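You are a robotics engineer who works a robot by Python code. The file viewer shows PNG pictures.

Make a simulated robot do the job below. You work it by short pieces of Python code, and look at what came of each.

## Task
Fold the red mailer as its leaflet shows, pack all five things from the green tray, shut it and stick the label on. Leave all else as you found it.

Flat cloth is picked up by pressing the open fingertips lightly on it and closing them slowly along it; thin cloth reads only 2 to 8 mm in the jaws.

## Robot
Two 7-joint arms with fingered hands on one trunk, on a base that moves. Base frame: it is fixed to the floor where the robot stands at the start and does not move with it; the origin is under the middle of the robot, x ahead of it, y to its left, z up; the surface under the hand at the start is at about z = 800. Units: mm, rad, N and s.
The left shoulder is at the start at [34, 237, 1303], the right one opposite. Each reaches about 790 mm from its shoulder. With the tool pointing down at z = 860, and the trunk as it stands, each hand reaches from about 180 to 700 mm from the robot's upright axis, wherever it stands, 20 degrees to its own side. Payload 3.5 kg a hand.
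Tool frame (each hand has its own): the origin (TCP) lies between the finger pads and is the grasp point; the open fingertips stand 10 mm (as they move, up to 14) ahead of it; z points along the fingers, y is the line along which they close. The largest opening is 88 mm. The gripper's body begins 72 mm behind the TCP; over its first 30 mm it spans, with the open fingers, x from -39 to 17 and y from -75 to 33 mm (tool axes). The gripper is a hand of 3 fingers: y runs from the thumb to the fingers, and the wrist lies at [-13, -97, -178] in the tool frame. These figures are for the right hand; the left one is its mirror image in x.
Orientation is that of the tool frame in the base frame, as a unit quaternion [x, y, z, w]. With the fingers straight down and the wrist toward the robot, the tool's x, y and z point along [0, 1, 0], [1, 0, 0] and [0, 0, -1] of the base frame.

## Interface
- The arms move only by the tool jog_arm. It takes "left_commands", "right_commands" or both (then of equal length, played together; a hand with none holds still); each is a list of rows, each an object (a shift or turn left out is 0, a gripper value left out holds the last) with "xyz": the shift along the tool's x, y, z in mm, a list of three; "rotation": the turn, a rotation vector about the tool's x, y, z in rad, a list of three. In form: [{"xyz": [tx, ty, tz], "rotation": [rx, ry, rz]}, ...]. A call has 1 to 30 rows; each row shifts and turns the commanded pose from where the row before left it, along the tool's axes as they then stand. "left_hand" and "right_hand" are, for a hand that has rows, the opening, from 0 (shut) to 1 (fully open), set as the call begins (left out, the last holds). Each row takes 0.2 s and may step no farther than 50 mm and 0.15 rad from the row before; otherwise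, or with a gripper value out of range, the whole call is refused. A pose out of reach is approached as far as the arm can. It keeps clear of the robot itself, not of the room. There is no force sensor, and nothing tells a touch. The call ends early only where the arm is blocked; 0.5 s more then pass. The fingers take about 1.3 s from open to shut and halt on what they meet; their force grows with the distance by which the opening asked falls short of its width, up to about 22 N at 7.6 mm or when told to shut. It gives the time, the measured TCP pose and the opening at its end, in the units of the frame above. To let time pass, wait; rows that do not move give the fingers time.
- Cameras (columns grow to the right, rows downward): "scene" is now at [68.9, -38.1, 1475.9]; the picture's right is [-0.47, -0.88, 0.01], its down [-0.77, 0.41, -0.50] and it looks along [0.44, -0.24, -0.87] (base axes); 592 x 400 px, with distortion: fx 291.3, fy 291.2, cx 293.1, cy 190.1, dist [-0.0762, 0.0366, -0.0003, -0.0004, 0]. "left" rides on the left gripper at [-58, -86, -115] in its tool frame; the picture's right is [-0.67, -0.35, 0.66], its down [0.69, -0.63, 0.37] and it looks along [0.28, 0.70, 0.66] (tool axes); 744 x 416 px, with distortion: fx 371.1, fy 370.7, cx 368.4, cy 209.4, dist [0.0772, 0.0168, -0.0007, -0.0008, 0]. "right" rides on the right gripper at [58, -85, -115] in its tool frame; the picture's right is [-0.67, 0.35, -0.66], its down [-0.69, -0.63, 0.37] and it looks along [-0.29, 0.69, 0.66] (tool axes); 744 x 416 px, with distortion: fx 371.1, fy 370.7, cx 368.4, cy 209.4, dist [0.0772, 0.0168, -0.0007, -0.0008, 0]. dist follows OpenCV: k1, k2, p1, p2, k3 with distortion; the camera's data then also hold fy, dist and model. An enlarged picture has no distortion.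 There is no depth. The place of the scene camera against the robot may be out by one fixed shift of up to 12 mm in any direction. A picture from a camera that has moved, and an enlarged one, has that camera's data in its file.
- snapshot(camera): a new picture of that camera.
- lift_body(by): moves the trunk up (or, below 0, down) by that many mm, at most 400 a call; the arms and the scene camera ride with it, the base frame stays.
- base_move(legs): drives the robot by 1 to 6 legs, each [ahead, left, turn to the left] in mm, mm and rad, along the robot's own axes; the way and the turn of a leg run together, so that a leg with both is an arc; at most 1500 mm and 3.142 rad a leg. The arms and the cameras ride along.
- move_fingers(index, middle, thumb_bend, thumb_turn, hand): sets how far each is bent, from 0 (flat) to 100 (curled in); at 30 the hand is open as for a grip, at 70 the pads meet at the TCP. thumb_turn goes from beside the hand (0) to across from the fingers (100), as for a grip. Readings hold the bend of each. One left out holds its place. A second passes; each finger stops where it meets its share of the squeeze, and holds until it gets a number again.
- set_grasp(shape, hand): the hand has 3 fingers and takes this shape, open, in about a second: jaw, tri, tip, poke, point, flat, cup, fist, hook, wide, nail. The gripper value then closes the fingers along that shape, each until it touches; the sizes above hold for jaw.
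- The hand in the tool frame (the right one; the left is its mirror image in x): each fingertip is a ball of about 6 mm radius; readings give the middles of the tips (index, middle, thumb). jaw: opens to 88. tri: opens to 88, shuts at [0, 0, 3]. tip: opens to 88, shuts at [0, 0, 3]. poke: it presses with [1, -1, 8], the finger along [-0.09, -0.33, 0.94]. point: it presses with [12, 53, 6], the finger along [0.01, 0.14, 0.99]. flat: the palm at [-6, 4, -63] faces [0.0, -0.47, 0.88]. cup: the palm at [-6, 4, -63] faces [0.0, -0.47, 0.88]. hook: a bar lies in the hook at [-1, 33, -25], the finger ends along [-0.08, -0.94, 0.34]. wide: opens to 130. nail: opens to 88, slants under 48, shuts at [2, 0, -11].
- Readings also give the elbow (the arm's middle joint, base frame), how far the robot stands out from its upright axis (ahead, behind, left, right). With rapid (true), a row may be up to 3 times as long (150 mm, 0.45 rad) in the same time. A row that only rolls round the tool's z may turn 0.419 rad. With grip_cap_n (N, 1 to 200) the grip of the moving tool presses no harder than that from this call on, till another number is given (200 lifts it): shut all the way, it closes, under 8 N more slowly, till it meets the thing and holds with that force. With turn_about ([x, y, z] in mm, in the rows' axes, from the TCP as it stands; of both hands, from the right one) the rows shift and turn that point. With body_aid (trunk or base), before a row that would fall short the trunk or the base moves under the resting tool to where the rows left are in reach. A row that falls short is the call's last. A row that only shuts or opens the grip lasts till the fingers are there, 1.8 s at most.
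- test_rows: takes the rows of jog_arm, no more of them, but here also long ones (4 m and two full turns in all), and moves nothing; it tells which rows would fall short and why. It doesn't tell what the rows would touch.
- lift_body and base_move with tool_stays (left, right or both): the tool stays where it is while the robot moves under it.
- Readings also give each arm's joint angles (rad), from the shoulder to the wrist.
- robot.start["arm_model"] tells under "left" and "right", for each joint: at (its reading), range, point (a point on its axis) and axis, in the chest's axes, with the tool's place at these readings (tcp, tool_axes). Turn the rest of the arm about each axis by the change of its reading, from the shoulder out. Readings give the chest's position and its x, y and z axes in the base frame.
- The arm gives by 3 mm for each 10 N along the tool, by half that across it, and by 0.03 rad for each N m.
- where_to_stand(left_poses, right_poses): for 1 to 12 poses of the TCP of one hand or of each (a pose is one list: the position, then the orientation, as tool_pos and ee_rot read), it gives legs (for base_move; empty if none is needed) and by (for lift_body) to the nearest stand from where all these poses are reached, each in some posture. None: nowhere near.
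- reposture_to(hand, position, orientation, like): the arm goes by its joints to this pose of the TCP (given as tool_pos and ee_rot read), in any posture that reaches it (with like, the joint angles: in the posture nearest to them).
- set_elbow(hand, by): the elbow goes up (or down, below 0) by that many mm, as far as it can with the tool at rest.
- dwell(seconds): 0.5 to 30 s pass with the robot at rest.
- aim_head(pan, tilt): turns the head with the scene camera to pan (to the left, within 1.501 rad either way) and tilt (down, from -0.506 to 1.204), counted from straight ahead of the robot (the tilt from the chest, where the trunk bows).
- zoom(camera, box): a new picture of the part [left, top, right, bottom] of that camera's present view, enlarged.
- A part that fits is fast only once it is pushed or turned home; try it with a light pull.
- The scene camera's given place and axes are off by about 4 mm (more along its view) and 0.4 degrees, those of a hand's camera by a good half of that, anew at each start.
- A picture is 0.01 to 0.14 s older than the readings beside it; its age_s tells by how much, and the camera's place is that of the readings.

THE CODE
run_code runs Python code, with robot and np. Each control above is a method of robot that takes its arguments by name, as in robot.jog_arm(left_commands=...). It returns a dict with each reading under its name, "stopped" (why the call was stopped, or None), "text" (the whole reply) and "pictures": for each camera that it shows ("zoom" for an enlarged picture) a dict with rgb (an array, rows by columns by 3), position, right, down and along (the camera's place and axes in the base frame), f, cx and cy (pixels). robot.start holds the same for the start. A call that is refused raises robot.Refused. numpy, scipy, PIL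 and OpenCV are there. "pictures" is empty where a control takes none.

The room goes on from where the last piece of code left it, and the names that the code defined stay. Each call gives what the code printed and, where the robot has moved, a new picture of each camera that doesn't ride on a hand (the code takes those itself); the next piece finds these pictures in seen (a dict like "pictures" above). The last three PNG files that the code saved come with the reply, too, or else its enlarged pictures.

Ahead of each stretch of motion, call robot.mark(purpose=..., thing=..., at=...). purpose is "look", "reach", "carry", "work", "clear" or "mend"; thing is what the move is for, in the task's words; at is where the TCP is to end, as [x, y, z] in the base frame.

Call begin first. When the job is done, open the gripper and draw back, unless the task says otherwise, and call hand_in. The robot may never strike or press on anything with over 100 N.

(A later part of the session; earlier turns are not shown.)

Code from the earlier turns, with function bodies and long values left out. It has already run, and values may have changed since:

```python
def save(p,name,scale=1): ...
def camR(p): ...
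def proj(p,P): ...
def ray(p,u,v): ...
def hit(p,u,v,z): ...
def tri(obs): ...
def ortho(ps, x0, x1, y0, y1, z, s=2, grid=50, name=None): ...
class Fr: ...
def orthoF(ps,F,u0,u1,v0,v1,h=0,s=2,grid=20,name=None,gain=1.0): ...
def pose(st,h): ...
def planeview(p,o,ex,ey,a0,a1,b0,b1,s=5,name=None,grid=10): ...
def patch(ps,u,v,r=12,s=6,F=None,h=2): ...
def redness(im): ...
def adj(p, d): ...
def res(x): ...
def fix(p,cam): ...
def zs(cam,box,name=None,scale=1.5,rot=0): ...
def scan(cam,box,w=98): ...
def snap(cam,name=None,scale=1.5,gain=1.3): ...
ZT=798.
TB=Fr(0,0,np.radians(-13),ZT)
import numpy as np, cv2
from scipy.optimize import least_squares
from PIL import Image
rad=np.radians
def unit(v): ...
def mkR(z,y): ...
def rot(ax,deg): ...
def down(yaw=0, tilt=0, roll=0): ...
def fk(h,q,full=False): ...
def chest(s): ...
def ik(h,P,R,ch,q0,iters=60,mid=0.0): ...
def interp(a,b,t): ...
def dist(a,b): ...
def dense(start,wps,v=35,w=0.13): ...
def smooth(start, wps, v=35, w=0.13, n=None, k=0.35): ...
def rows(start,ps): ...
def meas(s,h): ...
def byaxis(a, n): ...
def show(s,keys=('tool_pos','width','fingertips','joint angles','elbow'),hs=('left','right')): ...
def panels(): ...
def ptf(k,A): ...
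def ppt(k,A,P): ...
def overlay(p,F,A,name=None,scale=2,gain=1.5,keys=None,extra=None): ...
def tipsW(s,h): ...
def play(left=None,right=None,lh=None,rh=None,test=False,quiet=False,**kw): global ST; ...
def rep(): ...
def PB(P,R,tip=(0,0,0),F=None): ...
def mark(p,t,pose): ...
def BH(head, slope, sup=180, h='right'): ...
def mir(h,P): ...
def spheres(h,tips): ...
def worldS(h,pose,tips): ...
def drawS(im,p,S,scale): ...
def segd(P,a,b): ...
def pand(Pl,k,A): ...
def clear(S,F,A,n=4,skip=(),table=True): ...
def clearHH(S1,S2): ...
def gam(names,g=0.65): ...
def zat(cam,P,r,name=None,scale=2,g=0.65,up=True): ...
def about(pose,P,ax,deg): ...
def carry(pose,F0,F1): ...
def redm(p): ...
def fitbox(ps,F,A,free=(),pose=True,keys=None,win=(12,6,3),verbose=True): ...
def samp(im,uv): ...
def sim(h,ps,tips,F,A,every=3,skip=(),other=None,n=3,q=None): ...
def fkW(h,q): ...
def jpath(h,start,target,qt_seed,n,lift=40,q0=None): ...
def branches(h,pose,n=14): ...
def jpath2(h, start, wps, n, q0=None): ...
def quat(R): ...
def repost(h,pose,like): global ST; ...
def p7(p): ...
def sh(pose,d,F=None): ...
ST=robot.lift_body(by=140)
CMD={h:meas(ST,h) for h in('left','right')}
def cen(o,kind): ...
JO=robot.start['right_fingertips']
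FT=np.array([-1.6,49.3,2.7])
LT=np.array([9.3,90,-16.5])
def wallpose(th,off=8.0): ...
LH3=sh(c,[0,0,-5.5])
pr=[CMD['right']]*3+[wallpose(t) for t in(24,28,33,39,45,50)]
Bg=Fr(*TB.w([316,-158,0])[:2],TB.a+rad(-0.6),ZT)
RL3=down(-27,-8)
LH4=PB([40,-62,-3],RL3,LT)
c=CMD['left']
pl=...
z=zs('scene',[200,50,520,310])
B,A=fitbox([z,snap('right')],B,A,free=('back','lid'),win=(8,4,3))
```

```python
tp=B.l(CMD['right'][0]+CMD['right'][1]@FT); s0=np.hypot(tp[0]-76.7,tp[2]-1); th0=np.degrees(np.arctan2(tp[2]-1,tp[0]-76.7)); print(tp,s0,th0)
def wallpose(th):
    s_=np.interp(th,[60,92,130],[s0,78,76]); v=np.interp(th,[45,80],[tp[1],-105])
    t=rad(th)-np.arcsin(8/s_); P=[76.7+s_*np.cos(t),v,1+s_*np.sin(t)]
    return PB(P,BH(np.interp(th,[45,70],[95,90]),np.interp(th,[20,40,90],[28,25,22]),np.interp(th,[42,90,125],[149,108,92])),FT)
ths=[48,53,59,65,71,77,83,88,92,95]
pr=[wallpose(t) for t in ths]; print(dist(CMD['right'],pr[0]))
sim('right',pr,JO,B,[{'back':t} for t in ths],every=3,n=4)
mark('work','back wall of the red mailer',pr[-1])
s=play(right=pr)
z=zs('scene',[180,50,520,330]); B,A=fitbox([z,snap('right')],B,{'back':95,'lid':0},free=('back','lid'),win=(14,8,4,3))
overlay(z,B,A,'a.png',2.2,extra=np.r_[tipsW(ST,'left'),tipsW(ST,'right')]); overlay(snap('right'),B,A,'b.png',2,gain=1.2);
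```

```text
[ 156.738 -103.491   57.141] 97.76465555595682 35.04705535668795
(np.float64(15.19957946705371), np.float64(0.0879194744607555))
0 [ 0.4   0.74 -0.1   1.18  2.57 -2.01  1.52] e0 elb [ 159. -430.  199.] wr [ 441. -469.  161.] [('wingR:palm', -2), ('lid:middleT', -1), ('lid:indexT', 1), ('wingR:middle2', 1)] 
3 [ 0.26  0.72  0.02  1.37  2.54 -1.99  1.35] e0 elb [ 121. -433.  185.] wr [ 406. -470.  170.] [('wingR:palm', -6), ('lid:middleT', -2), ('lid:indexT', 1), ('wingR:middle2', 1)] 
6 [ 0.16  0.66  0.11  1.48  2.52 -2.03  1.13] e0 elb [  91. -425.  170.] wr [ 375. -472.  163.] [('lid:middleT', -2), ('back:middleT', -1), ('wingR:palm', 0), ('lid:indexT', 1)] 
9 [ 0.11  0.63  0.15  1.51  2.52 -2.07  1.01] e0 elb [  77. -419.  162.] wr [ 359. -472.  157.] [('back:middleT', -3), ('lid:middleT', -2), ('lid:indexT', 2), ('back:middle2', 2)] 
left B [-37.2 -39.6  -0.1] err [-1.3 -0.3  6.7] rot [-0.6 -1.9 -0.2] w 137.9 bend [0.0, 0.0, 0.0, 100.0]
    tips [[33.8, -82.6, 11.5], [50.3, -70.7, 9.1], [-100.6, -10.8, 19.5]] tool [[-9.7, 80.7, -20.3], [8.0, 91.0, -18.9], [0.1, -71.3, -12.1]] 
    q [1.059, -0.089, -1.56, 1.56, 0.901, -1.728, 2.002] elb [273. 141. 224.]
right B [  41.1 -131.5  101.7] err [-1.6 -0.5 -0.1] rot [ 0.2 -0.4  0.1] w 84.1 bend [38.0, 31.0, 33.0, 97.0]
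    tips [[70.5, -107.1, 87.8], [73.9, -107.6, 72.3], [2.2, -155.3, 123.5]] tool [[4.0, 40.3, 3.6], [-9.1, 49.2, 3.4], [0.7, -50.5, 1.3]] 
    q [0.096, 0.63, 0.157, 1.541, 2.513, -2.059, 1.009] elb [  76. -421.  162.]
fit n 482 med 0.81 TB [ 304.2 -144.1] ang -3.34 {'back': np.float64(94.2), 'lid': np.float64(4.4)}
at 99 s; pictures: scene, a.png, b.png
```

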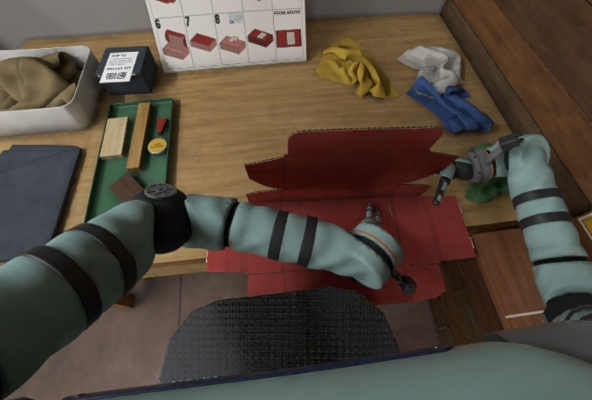

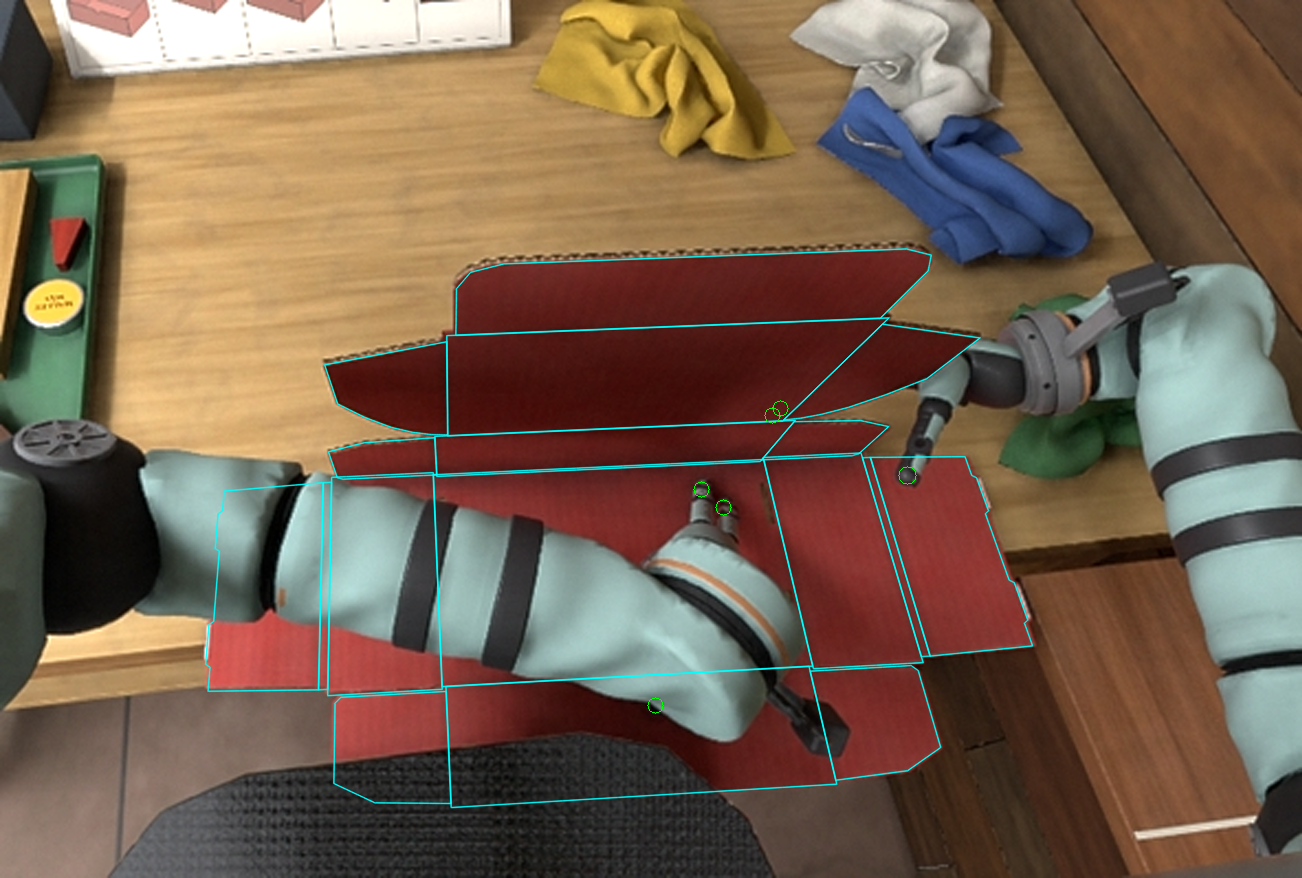

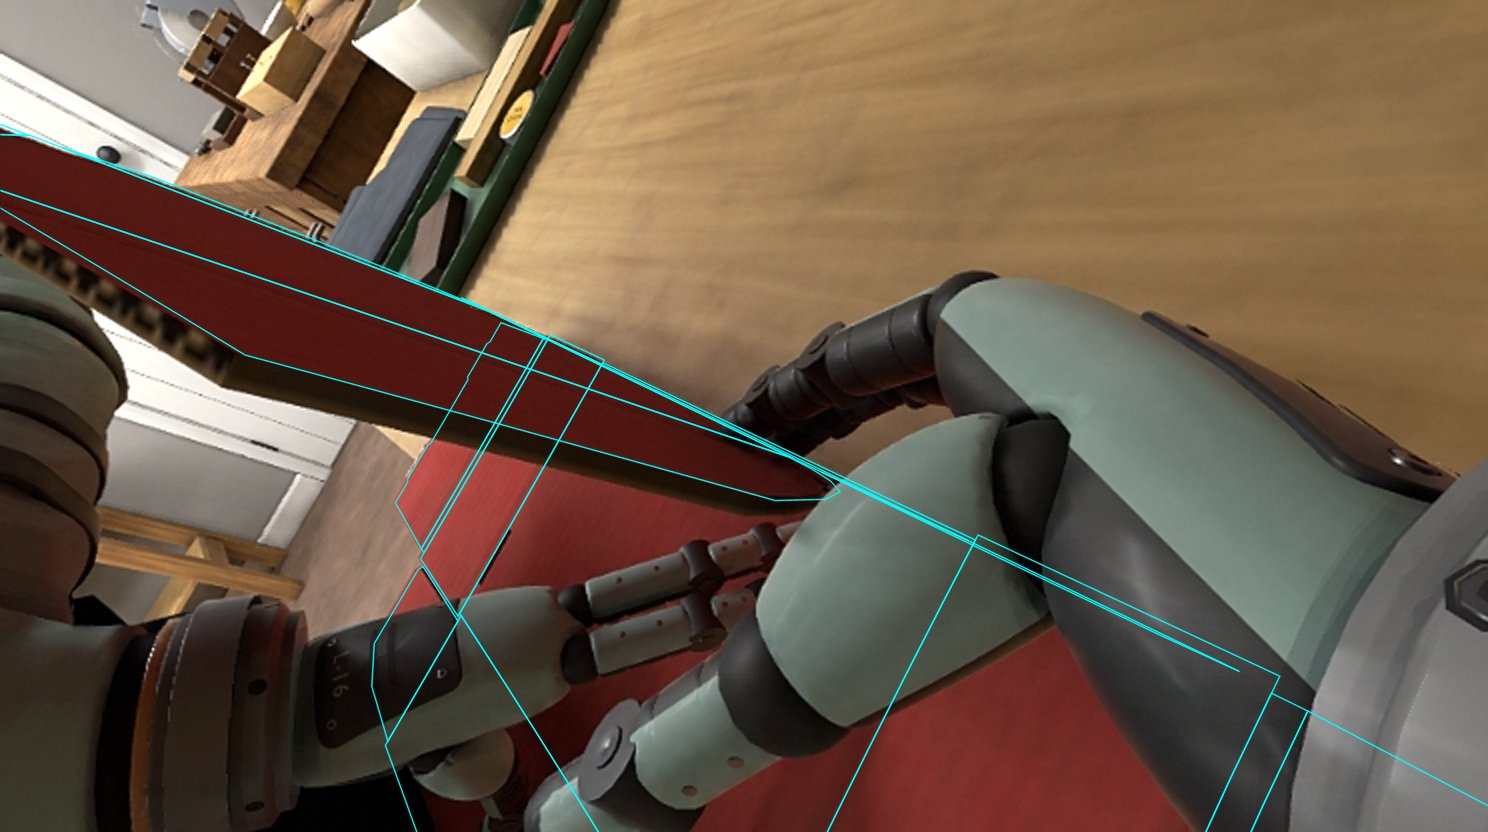

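```python
def armS(h,q=None,pose=None,tips=None):
    cp,cR=chest(ST); q=ST[h+'_joint angles'] if q is None else q
    pts=fk(h,q,True)[2]@cR.T+cp
    return worldS(h,pose or meas(ST,h),tips or ST[h+'_fingertips'])+[(pts[5]+(pts[3]-pts[5])*f,46,'fore') for f in np.linspace(.15,1,8)]
im=overlay(z,B,A,None,2.2); drawS(im,z,[s_ for s_ in armS('left') if s_[2] in('fore','wrist','neck')],2.2); Image.fromarray(im).save('a.png')
sk=('indexT','middleT','middle2','index2','thumbT','thumb2')
for t in(110,115,120,125): print(t,clear(armS('left'),B,{'back':t,'lid':3},3,sk,False))
q=np.array(ST['left_joint angles']); m=meas(ST,'left')
for d in range(6):
    q[2]+=0.1; q[0]-=0.06; q,e,r,pts=ik('left',*m,chest(ST),q); print(q.round(2),TB.l(pts[3]).round(0),[clear(armS('left',q),B,{'back':t,'lid':3},1,sk,False) for t in(115,120,125)])
```

```text
110 [('flap:fore', 24), ('lid:fore', 28), ('wingL:fore', 29)]
115 [('flap:fore', 2), ('lid:fore', 10), ('wingL:fore', 14)]
120 [('flap:fore', -20), ('lid:fore', -5), ('flap:wrist', -1)]
125 [('flap:fore', -39), ('flap:wrist', -23), ('lid:fore', -14)]
[ 1.01 -0.09 -1.53  1.55  0.87 -1.74  1.96] [264. 144. 215.] [[('flap:fore', 7)], [('flap:fore', -15)], [('flap:fore', -36)]]
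[ 0.96 -0.1  -1.5   1.55  0.84 -1.76  1.92] [256. 147. 206.] [[('flap:fore', 11)], [('flap:fore', -10)], [('flap:fore', -31)]]
[ 0.92 -0.1  -1.47  1.55  0.81 -1.78  1.88] [247. 149. 197.] [[('flap:fore', 16)], [('flap:fore', -5)], [('flap:fore', -26)]]
[ 0.87 -0.11 -1.44  1.55  0.78 -1.8   1.84] [239. 150. 188.] [[('flap:fore', 21)], [('flap:wrist', -1)], [('flap:wrist', -23)]]
[ 0.83 -0.11 -1.41  1.55  0.74 -1.81  1.8 ] [230. 151. 181.] [[('flap:wrist', 21)], [('flap:wrist', -1)], [('flap:wrist', -23)]]
[ 0.79 -0.12 -1.38  1.55  0.71 -1.82  1.77] [221. 151. 174.] [[('flap:wrist', 21)], [('flap:wrist', -1)], [('flap:wrist', -23)]]
at 99 s; pictures: a.png
```

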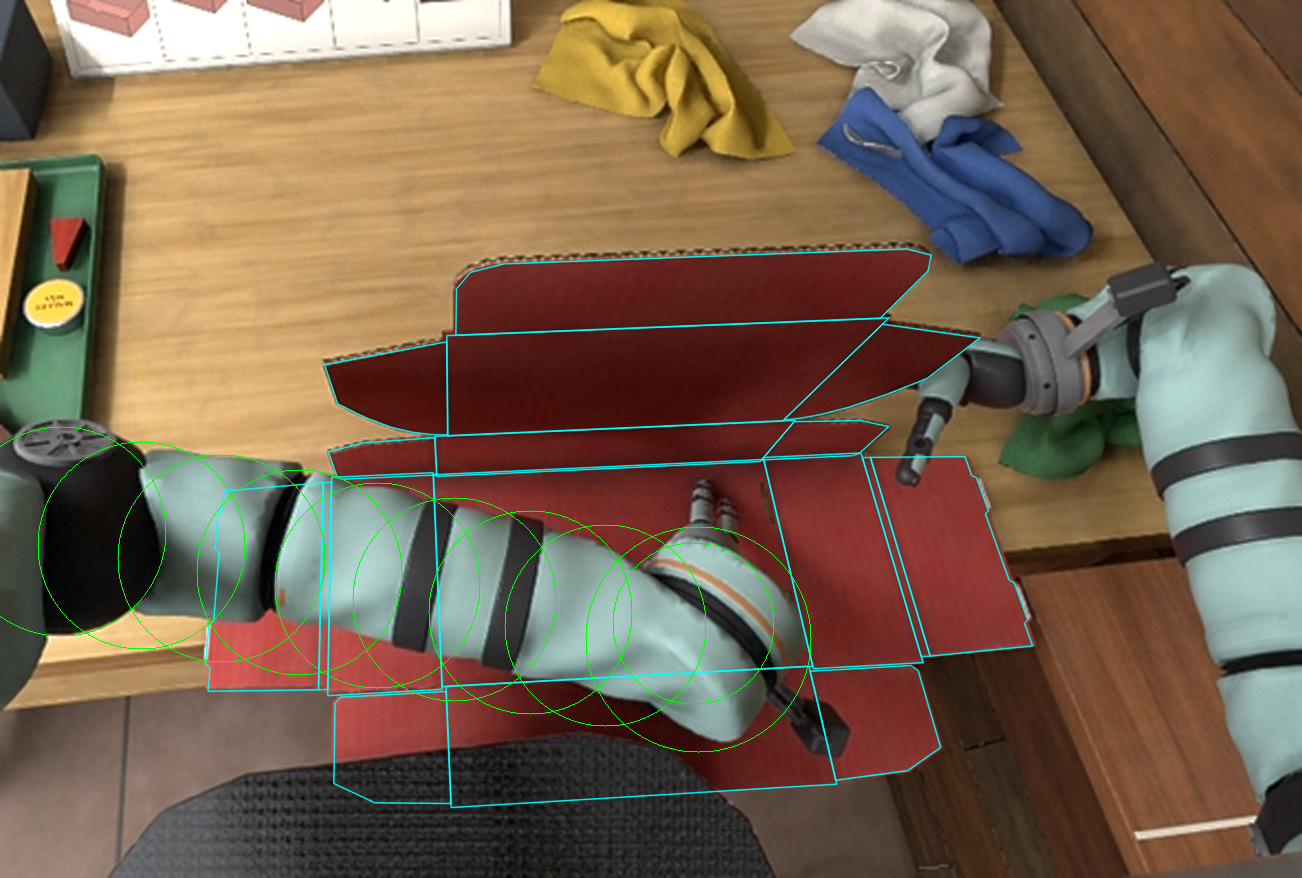

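```python
import inspect
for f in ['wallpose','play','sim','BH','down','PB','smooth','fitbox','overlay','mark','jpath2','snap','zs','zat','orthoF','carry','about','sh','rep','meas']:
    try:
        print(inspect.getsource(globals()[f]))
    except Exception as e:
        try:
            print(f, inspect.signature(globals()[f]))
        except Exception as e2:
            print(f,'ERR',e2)
print(A, B.__dict__)
p=snap('scene','s.png')
```

```text
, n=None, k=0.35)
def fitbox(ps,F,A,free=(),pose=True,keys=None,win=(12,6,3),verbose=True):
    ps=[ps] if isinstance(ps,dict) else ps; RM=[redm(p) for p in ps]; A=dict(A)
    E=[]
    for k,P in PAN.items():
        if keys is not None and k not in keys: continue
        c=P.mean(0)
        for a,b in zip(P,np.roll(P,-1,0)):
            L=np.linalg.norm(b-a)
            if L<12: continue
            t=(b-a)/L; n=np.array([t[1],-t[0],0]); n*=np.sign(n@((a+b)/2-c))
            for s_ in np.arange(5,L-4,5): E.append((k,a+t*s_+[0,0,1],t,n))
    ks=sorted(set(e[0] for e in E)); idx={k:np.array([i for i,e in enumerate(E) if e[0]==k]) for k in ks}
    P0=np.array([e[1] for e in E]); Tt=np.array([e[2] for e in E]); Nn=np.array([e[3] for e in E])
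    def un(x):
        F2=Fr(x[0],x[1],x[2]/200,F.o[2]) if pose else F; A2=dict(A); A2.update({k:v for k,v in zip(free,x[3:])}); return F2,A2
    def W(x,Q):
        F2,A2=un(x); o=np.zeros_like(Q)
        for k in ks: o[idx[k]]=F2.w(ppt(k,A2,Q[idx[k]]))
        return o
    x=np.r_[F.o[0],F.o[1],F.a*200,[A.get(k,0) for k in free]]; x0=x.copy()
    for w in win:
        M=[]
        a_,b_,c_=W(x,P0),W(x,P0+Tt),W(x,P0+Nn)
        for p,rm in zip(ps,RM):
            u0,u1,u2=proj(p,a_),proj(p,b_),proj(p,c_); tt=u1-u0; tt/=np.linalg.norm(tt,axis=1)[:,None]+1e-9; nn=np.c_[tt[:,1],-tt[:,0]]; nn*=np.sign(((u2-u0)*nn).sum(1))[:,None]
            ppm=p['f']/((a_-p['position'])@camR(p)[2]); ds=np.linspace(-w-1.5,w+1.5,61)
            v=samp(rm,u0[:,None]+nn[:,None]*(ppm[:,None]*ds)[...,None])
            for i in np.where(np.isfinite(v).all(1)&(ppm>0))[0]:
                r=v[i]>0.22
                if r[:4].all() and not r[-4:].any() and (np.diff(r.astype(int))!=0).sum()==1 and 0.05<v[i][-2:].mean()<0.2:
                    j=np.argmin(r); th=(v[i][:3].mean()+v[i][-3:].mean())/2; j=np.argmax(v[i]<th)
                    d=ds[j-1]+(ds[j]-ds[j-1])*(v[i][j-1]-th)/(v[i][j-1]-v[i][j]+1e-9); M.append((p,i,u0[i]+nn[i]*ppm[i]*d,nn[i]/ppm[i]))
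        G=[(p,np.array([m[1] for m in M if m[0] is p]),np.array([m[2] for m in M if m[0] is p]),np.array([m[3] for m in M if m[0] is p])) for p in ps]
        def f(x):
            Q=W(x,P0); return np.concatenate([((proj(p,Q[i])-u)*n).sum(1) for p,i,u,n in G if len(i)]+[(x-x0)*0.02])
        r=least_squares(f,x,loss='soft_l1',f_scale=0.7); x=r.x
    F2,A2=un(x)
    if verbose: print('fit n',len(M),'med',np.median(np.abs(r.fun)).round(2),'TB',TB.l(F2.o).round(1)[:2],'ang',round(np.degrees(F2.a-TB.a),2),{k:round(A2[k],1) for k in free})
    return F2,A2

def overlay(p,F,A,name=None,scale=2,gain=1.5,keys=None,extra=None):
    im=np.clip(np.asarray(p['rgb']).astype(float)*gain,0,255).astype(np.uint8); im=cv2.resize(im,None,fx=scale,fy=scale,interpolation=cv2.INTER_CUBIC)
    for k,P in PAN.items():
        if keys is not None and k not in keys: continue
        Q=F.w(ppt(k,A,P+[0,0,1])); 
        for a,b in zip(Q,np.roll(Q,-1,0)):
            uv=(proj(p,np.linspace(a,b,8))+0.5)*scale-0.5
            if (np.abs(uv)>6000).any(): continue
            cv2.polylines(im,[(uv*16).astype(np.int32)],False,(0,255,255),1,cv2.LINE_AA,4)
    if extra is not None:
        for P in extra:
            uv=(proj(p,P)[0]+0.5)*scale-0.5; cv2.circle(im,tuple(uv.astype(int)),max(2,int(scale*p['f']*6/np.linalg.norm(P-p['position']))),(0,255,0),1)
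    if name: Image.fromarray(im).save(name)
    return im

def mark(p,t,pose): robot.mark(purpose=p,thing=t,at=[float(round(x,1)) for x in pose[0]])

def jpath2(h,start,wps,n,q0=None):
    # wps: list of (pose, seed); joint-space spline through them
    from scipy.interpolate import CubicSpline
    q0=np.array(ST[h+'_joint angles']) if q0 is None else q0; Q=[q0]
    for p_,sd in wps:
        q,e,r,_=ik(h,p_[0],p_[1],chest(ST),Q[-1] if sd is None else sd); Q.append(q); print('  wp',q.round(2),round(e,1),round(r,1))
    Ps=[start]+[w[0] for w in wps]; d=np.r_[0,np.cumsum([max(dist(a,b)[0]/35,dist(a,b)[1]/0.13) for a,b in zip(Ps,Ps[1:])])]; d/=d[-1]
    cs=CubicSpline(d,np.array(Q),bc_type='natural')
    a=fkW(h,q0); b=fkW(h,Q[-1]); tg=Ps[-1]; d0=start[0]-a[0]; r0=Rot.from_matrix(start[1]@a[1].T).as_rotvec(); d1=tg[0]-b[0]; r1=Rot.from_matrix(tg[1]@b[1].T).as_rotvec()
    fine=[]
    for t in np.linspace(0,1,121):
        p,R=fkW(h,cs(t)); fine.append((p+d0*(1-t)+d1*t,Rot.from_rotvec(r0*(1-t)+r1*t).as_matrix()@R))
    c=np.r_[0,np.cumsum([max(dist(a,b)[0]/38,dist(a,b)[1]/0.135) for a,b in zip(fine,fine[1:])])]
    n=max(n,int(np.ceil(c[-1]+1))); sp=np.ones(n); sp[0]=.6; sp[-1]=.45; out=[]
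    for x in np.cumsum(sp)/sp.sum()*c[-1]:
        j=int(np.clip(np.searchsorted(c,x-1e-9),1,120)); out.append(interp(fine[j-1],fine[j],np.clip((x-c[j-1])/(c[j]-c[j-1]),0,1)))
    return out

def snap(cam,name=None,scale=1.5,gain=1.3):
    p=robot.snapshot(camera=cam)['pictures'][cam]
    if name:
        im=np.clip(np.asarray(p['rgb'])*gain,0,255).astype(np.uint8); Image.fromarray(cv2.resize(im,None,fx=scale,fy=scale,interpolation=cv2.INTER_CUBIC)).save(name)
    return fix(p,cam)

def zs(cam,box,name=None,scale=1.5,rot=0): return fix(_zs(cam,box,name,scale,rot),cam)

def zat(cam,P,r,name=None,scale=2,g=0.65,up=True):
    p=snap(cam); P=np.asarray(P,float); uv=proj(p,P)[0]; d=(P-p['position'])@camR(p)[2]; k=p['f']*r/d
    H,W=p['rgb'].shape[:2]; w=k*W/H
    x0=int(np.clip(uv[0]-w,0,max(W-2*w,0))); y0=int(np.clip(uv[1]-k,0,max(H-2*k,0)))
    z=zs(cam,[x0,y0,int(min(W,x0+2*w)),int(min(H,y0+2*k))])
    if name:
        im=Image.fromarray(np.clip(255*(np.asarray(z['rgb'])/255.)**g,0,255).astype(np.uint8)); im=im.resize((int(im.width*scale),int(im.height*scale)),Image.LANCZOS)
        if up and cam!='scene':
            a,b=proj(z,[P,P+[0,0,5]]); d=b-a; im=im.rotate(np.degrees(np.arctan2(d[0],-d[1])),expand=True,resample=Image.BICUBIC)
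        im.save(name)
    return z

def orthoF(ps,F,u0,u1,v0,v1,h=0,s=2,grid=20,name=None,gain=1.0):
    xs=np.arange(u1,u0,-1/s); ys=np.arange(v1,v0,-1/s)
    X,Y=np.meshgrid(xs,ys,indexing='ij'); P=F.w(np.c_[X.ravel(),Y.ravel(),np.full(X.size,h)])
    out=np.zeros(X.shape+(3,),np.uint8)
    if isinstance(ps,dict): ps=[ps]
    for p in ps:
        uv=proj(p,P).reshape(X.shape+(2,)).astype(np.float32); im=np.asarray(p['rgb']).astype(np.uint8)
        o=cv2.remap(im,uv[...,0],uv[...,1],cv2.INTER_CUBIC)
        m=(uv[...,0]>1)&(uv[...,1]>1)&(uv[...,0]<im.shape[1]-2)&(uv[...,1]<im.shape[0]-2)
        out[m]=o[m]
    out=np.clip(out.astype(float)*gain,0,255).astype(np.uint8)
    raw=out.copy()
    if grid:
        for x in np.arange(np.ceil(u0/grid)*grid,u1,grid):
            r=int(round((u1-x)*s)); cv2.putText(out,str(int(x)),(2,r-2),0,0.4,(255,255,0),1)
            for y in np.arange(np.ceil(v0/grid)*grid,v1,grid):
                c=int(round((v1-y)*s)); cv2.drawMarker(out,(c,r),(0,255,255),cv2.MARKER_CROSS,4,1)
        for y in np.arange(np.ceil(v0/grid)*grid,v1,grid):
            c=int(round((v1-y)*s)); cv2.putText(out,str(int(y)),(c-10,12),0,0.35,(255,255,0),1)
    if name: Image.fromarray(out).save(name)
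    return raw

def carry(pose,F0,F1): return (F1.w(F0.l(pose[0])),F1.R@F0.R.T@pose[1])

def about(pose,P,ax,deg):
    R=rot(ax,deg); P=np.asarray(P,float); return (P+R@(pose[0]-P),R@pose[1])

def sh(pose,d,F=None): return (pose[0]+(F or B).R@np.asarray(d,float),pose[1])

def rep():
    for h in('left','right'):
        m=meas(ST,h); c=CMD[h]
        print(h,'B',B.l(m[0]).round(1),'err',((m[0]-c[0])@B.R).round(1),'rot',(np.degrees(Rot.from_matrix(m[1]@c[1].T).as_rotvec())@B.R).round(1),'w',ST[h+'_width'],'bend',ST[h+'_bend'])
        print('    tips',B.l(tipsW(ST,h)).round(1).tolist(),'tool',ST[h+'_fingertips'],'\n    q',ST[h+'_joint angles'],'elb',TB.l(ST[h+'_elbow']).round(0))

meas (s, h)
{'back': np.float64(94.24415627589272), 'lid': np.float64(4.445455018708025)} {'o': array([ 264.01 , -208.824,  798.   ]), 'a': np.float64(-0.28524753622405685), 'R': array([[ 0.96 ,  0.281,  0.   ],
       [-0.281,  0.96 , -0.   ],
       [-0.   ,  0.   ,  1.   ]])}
at 99 s; pictures: s.png
```

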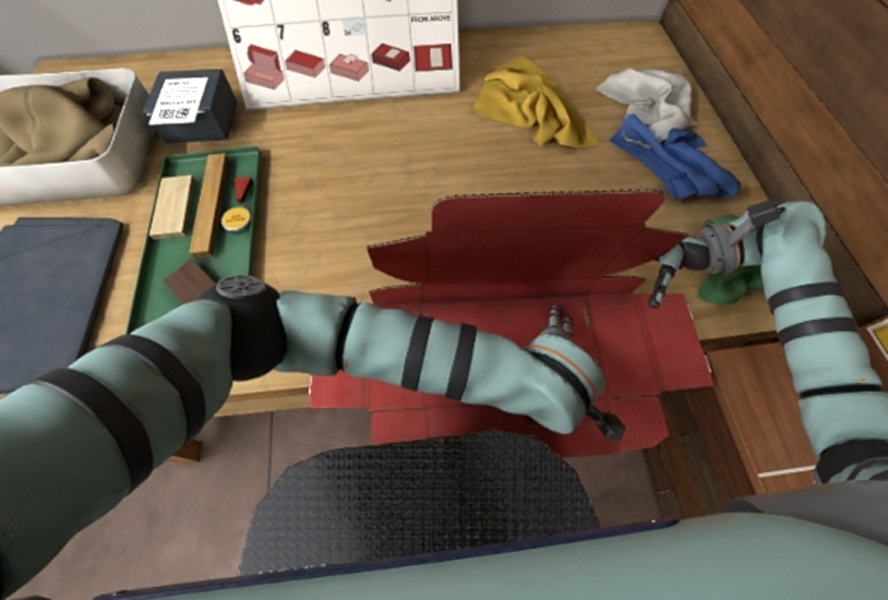

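```python
z=zs('scene',[200,90,520,330],'z.png',1.5)
pr=snap('right','r.png',1.5,1.5)
pl=snap('left','l.png',1.5,1.5)
rep()
ths=[98,102,106,110,114,118,122]
SL=armS('left')
for th in ths:
    Ai={'back':th,'lid':4}
    SR=worldS('right',wallpose(th),JO)
    print(th,B.l(wallpose(th)[0]).round(0),'L:',clear(SL,B,Ai,3,skip=('middle','index','mid','idx'),table=False),'R:',clear(SR,B,Ai,3),clearHH(SL,SR))
```

```text
left B [-36.  -39.7  -0.1] err [-1.3 -0.3  6.7] rot [-0.6 -1.9 -0.2] w 137.9 bend [0.0, 0.0, 0.0, 100.0]
    tips [[35.1, -82.5, 11.5], [51.6, -70.5, 9.1], [-99.4, -11.1, 19.5]] tool [[-9.7, 80.7, -20.3], [8.0, 91.0, -18.9], [0.1, -71.3, -12.1]] 
    q [1.059, -0.089, -1.56, 1.56, 0.901, -1.728, 2.002] elb [273. 141. 224.]
right B [  42.6 -131.3  101.7] err [-1.6 -0.5 -0.1] rot [ 0.2 -0.4  0.1] w 84.1 bend [38.0, 31.0, 33.0, 97.0]
    tips [[71.9, -106.9, 87.8], [75.4, -107.3, 72.3], [3.8, -155.2, 123.5]] tool [[4.0, 40.3, 3.6], [-9.1, 49.2, 3.4], [0.7, -50.5, 1.3]] 
    q [0.096, 0.63, 0.157, 1.541, 2.513, -2.059, 1.009] elb [  76. -421.  162.]
98 [  38. -131.  101.] L: [('base:middleT', -1), ('base:indexT', 1), ('base:middle2', 6)] R: [('back:middleT', -3), ('lid:middleT', -2), ('back:middle2', 2)] ('index2', 'middleT', 54)
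102 [  33. -132.   99.] L: [('base:middleT', -1), ('base:indexT', 1), ('base:middle2', 6)] R: [('back:middleT', -3), ('lid:middleT', -3), ('wingR:thumb1', 1)] ('index2', 'middleT', 49)
106 [  27. -132.   97.] L: [('base:middleT', -1), ('base:indexT', 1), ('base:middle2', 6)] R: [('back:middleT', -4), ('lid:middleT', -3), ('wingR:thumb1', -1)] ('index2', 'middleT', 45)
110 [  22. -133.   95.] L: [('base:middleT', -1), ('base:indexT', 1), ('base:middle2', 6)] R: [('back:middleT', -4), ('lid:middleT', -3), ('wingR:thumb1', -2)] ('index2', 'middleT', 41)
114 [  16. -133.   92.] L: [('base:middleT', -1), ('base:indexT', 1), ('flap:fore', 3)] R: [('back:middleT', -4), ('lid:middleT', -3), ('wingR:thumb1', -2)] ('index2', 'middleT', 37)
118 [  11. -133.   89.] L: [('flap:fore', -14), ('lid:fore', -2), ('base:middleT', -1)] R: [('back:middleT', -4), ('lid:middleT', -3), ('wingR:thumb1', -1)] ('index2', 'middleT', 33)
122 [   6. -134.   85.] L: [('flap:fore', -31), ('flap:wrist', -13), ('lid:fore', -11)] R: [('back:middleT', -4), ('lid:middleT', -3), ('wingR:thumb2', 0)] ('index2', 'middleT', 30)
at 99 s; pictures: z.png, r.png, l.png
```

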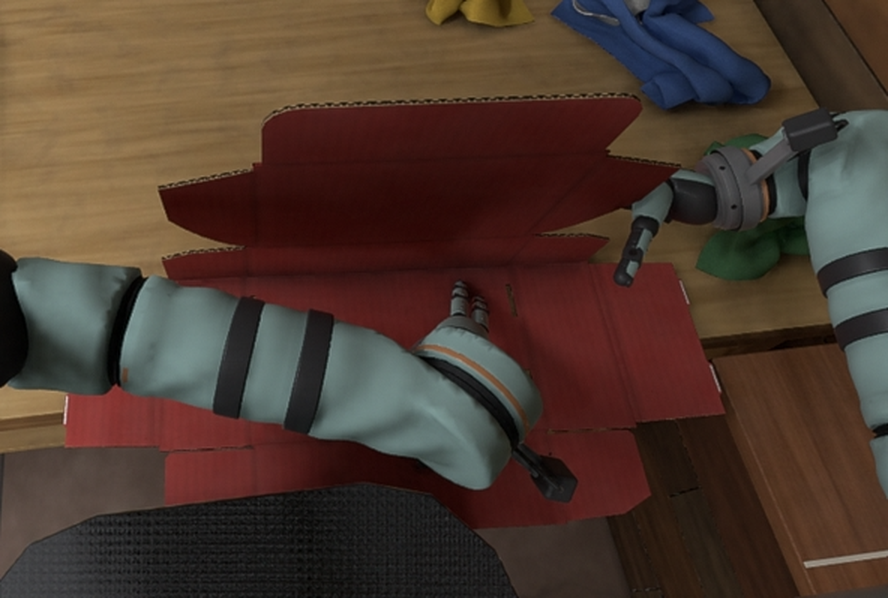

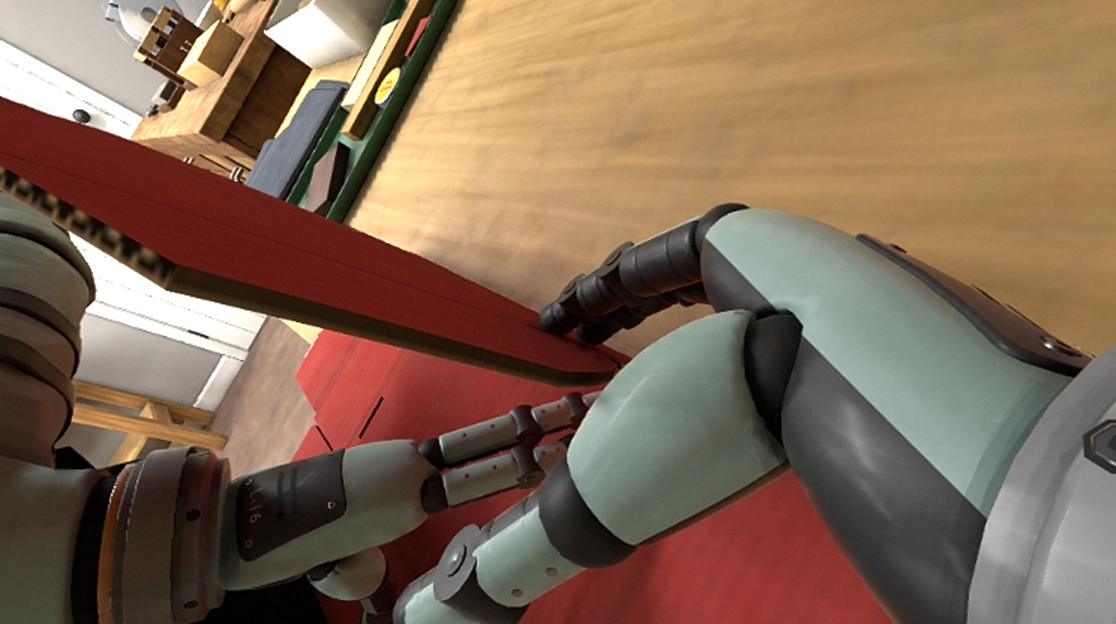

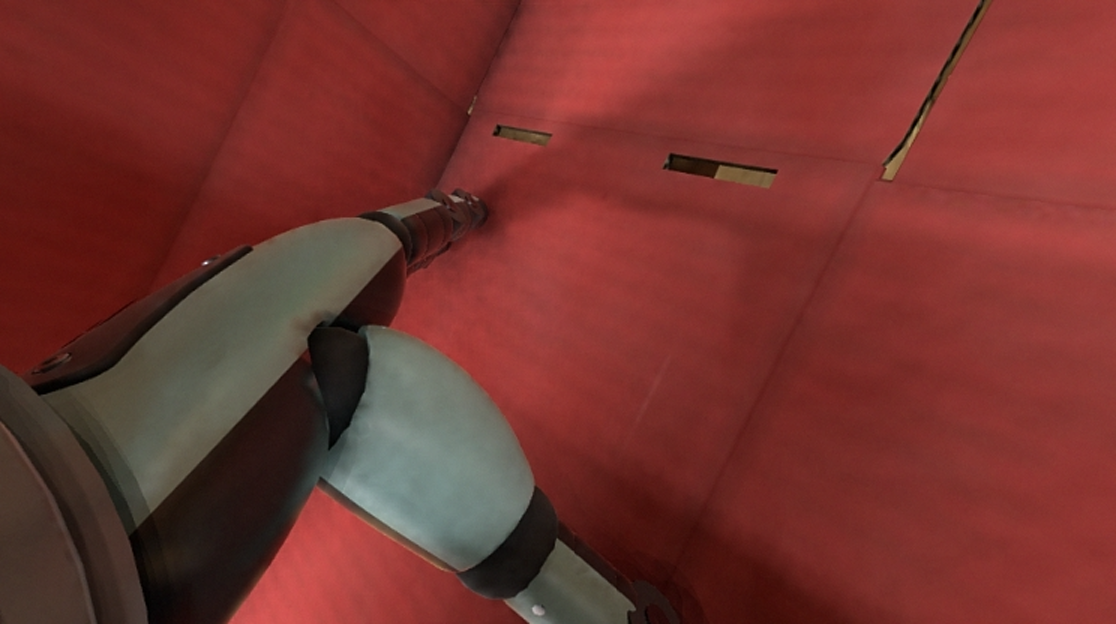

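```python
ps=[wallpose(t) for t in (99,104,108,111,113)]
mark('work','back wall of the red mailer',ps[-1])
s=play(right=ps)
z=zs('scene',[180,50,520,330],'z.png',1.5)
pr=snap('right','r.png',1.5,1.5)
B1,A1=fitbox([z,pr],B,{'back':112,'lid':4},free=('back','lid'))
overlay(z,B1,A1,'z.png',1.5)
```

```text
left B [-35.8 -41.2  -1.3] err [-1.1 -1.8  5.5] rot [-0.7 -1.9 -0.3] w 137.0 bend [0.0, 0.0, 0.0, 100.0]
    tips [[35.3, -84.0, 10.4], [52.2, -70.9, 7.1], [-99.2, -12.5, 18.2]] tool [[-9.7, 80.7, -20.3], [9.2, 91.0, -18.0], [0.1, -71.3, -12.1]] 
    q [1.059, -0.089, -1.559, 1.56, 0.901, -1.726, 2.0] elb [273. 141. 224.]
right B [  16.6 -131.9   93.4] err [-1.1  1.   0.7] rot [ 0.  -0.6 -0.2] w 85.2 bend [39.0, 29.0, 33.0, 97.0]
    tips [[44.7, -105.8, 83.3], [54.0, -105.8, 68.0], [-23.7, -157.6, 109.8]] tool [[3.8, 39.2, 5.0], [-9.2, 51.4, 2.8], [0.7, -50.5, 1.3]] 
    q [0.024, 0.579, 0.216, 1.611, 2.503, -2.11, 0.894] elb [  49. -413.  153.]
fit n 396 med 0.98 TB [ 304.  -145.6] ang -3.14 {'back': np.float64(104.2), 'lid': np.float64(19.0)}
at 100 s; pictures: scene, r.png, z.png
```

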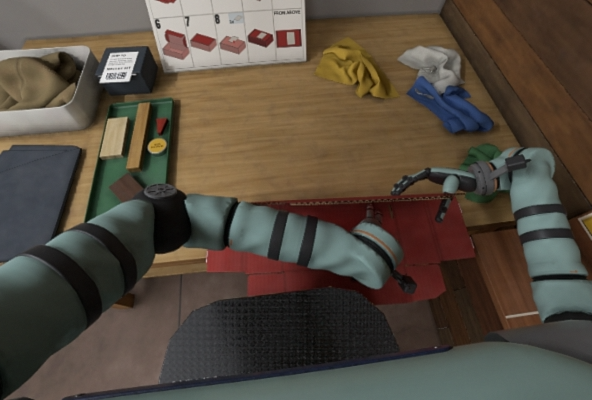

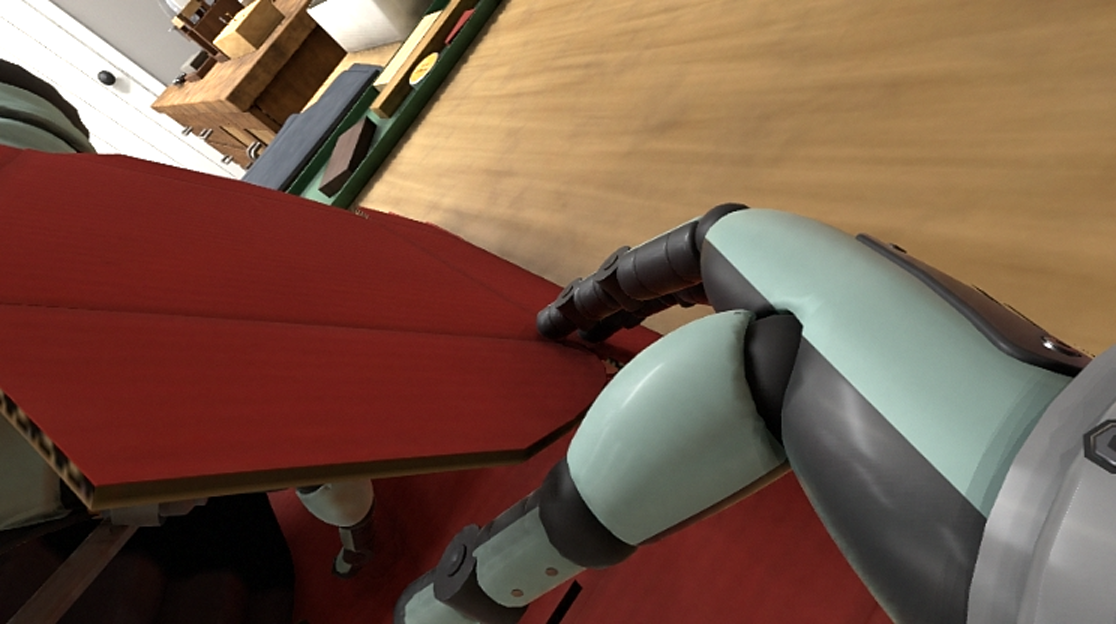

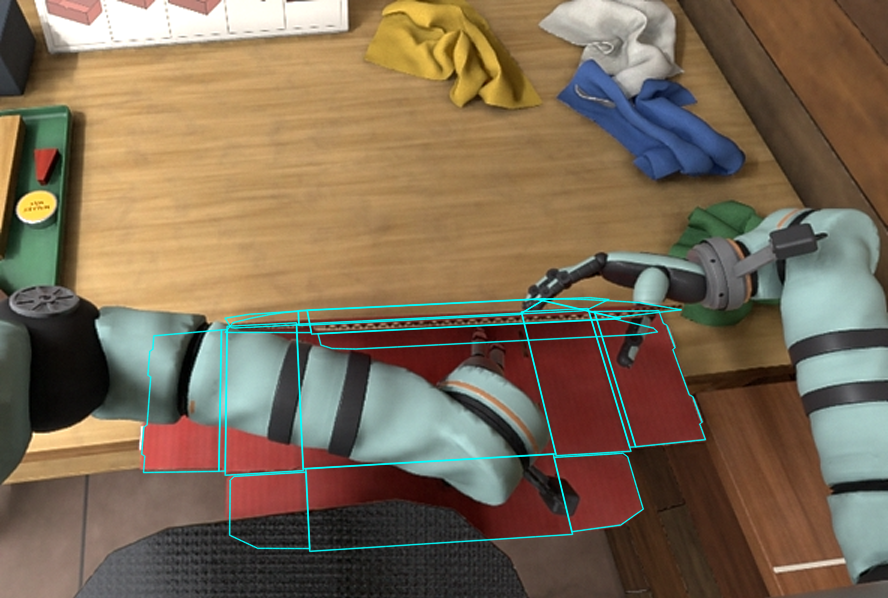

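```python
pl=snap('left')
for a in [(112,2),(110,5),(108,8)]:
    Ai={'back':a[0],'lid':a[1]}
    P=B1.w(ppt('flap',Ai,[[368,0,1]])); print(a,proj(z,P)*1.5)
Ai={'back':111,'lid':3}
overlay(pr,B1,Ai,'r.png',1.5); overlay(pl,B1,Ai,'l.png',1.5); overlay(z,B1,Ai,'z.png',1.5)
```

```text
(112, 2) [[498.533 299.51 ]]
(110, 5) [[498.575 301.606]]
(108, 8) [[498.531 303.724]]
at 100 s; pictures: r.png, l.png, z.png
```

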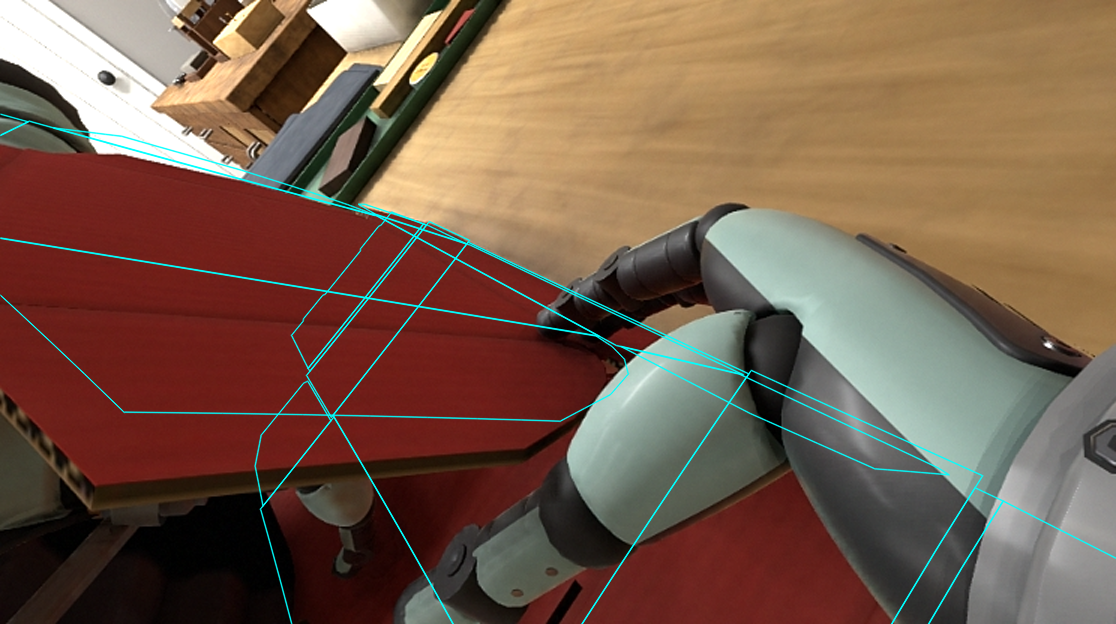

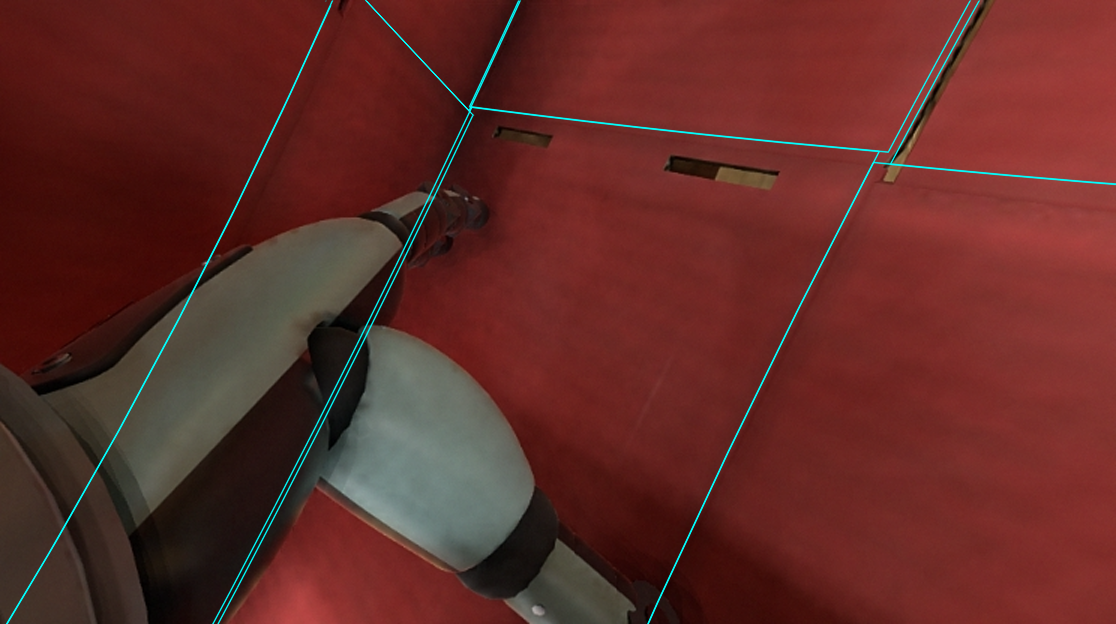

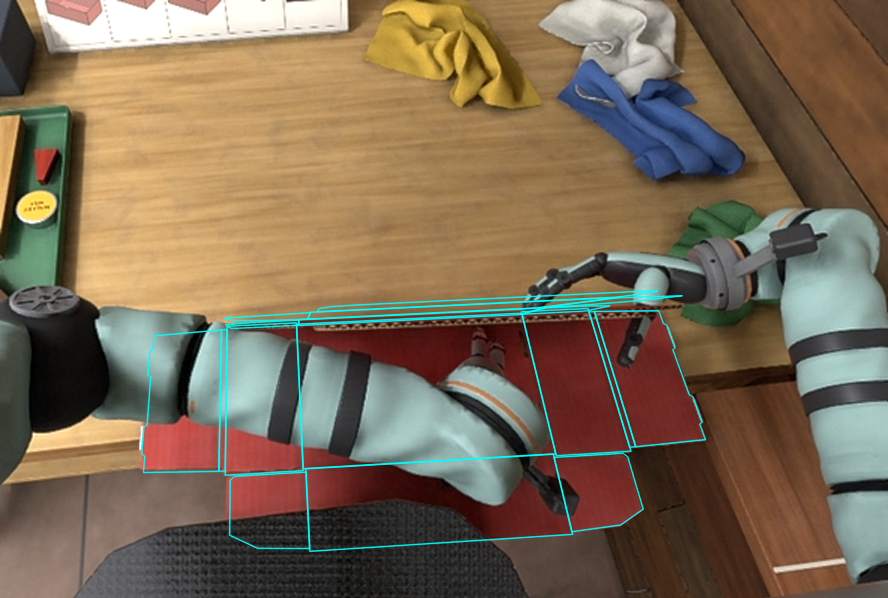

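```python
def fitpts(obs,F,A,free,pose=False,verbose=True,prior=0.01):
    # obs: (pic,key,[u,v],px,py) points, or (pic,key,([u,v],[u,v]),px,py) a pixel on that line
    def un(x):
        A2=dict(A); A2.update(dict(zip(free,x[3:]))); return (Fr(x[0],x[1],x[2]/200,F.o[2]) if pose else F),A2
    x0=np.r_[F.o[0],F.o[1],F.a*200,[A.get(k,0) for k in free]]
    def res(x):
        F2,A2=un(x); r=[]
        for p,k,P,a,b in obs:
            P=np.array(P,float)
            if P.ndim==1:
                W=F2.w(ppt(k,A2,[list(P[:2])+[P[2] if len(P)>2 else 0]])); d=(W[0]-p['position'])@camR(p)[2]; r+=list((proj(p,W)[0]-[a,b])*d/p['f'])
            else:
                Q=np.c_[P,np.zeros(2)] if P.shape[1]==2 else P
                W=F2.w(ppt(k,A2,np.linspace(Q[0],Q[1],60))); dd=(W-p['position'])@camR(p)[2]; uv=proj(p,W); e=np.linalg.norm(uv-[a,b],axis=1); e[dd<10]=1e9; i=int(np.clip(e.argmin(),0,58))
                t=unit(uv[i+1]-uv[i]); r.append((t[0]*(b-uv[i][1])-t[1]*(a-uv[i][0]))*dd[i]/p['f'])
        return np.array(r)
    r=least_squares(lambda x:np.r_[res(x),(x-x0)*prior],x0,diff_step=None); F2,A2=un(r.x)
    if verbose: print('res',res(r.x).round(1),'TB',TB.l(F2.o).round(1)[:2],'ang',round(np.degrees(F2.a-TB.a),2),{k:round(float(A2[k]),1) for k in free})
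    return F2,A2
k=1.5
obs=[(pr,'wingR',[271,-176],95/k,497/k),(pr,'wingR',[215,-176],527/k,455/k),(pr,'lid',([150,-112],[300,-112]),200/k,315/k),
 (z,'flap',([368,-87],[368,87]),498/k,322/k),(pl,'back',([150,-112],[150,112]),290/k,125/k)]
B2,A2=fitpts(obs,B1,{'back':110,'lid':8},('back','lid','wingR','flap'),prior=0.1)
B2,A2=fitpts(obs,B1,{'back':110,'lid':8},('back','lid'))
overlay(pr,B2,A2,'r.png',1.5); overlay(pl,B2,A2,'l.png',1.5)
```

```text
res [ 1.1  0.2  3.   0.9  0.  -0.  -0.1] TB [ 304.  -145.6] ang -3.14 {'back': 115.5, 'lid': 0.8, 'wingR': -0.0, 'flap': 0.8}
res [ 1.1  0.5  3.   0.9  0.2 -0.3 -0.2] TB [ 304.  -145.6] ang -3.14 {'back': 115.4, 'lid': 1.2}
at 100 s; pictures: r.png, l.png
```

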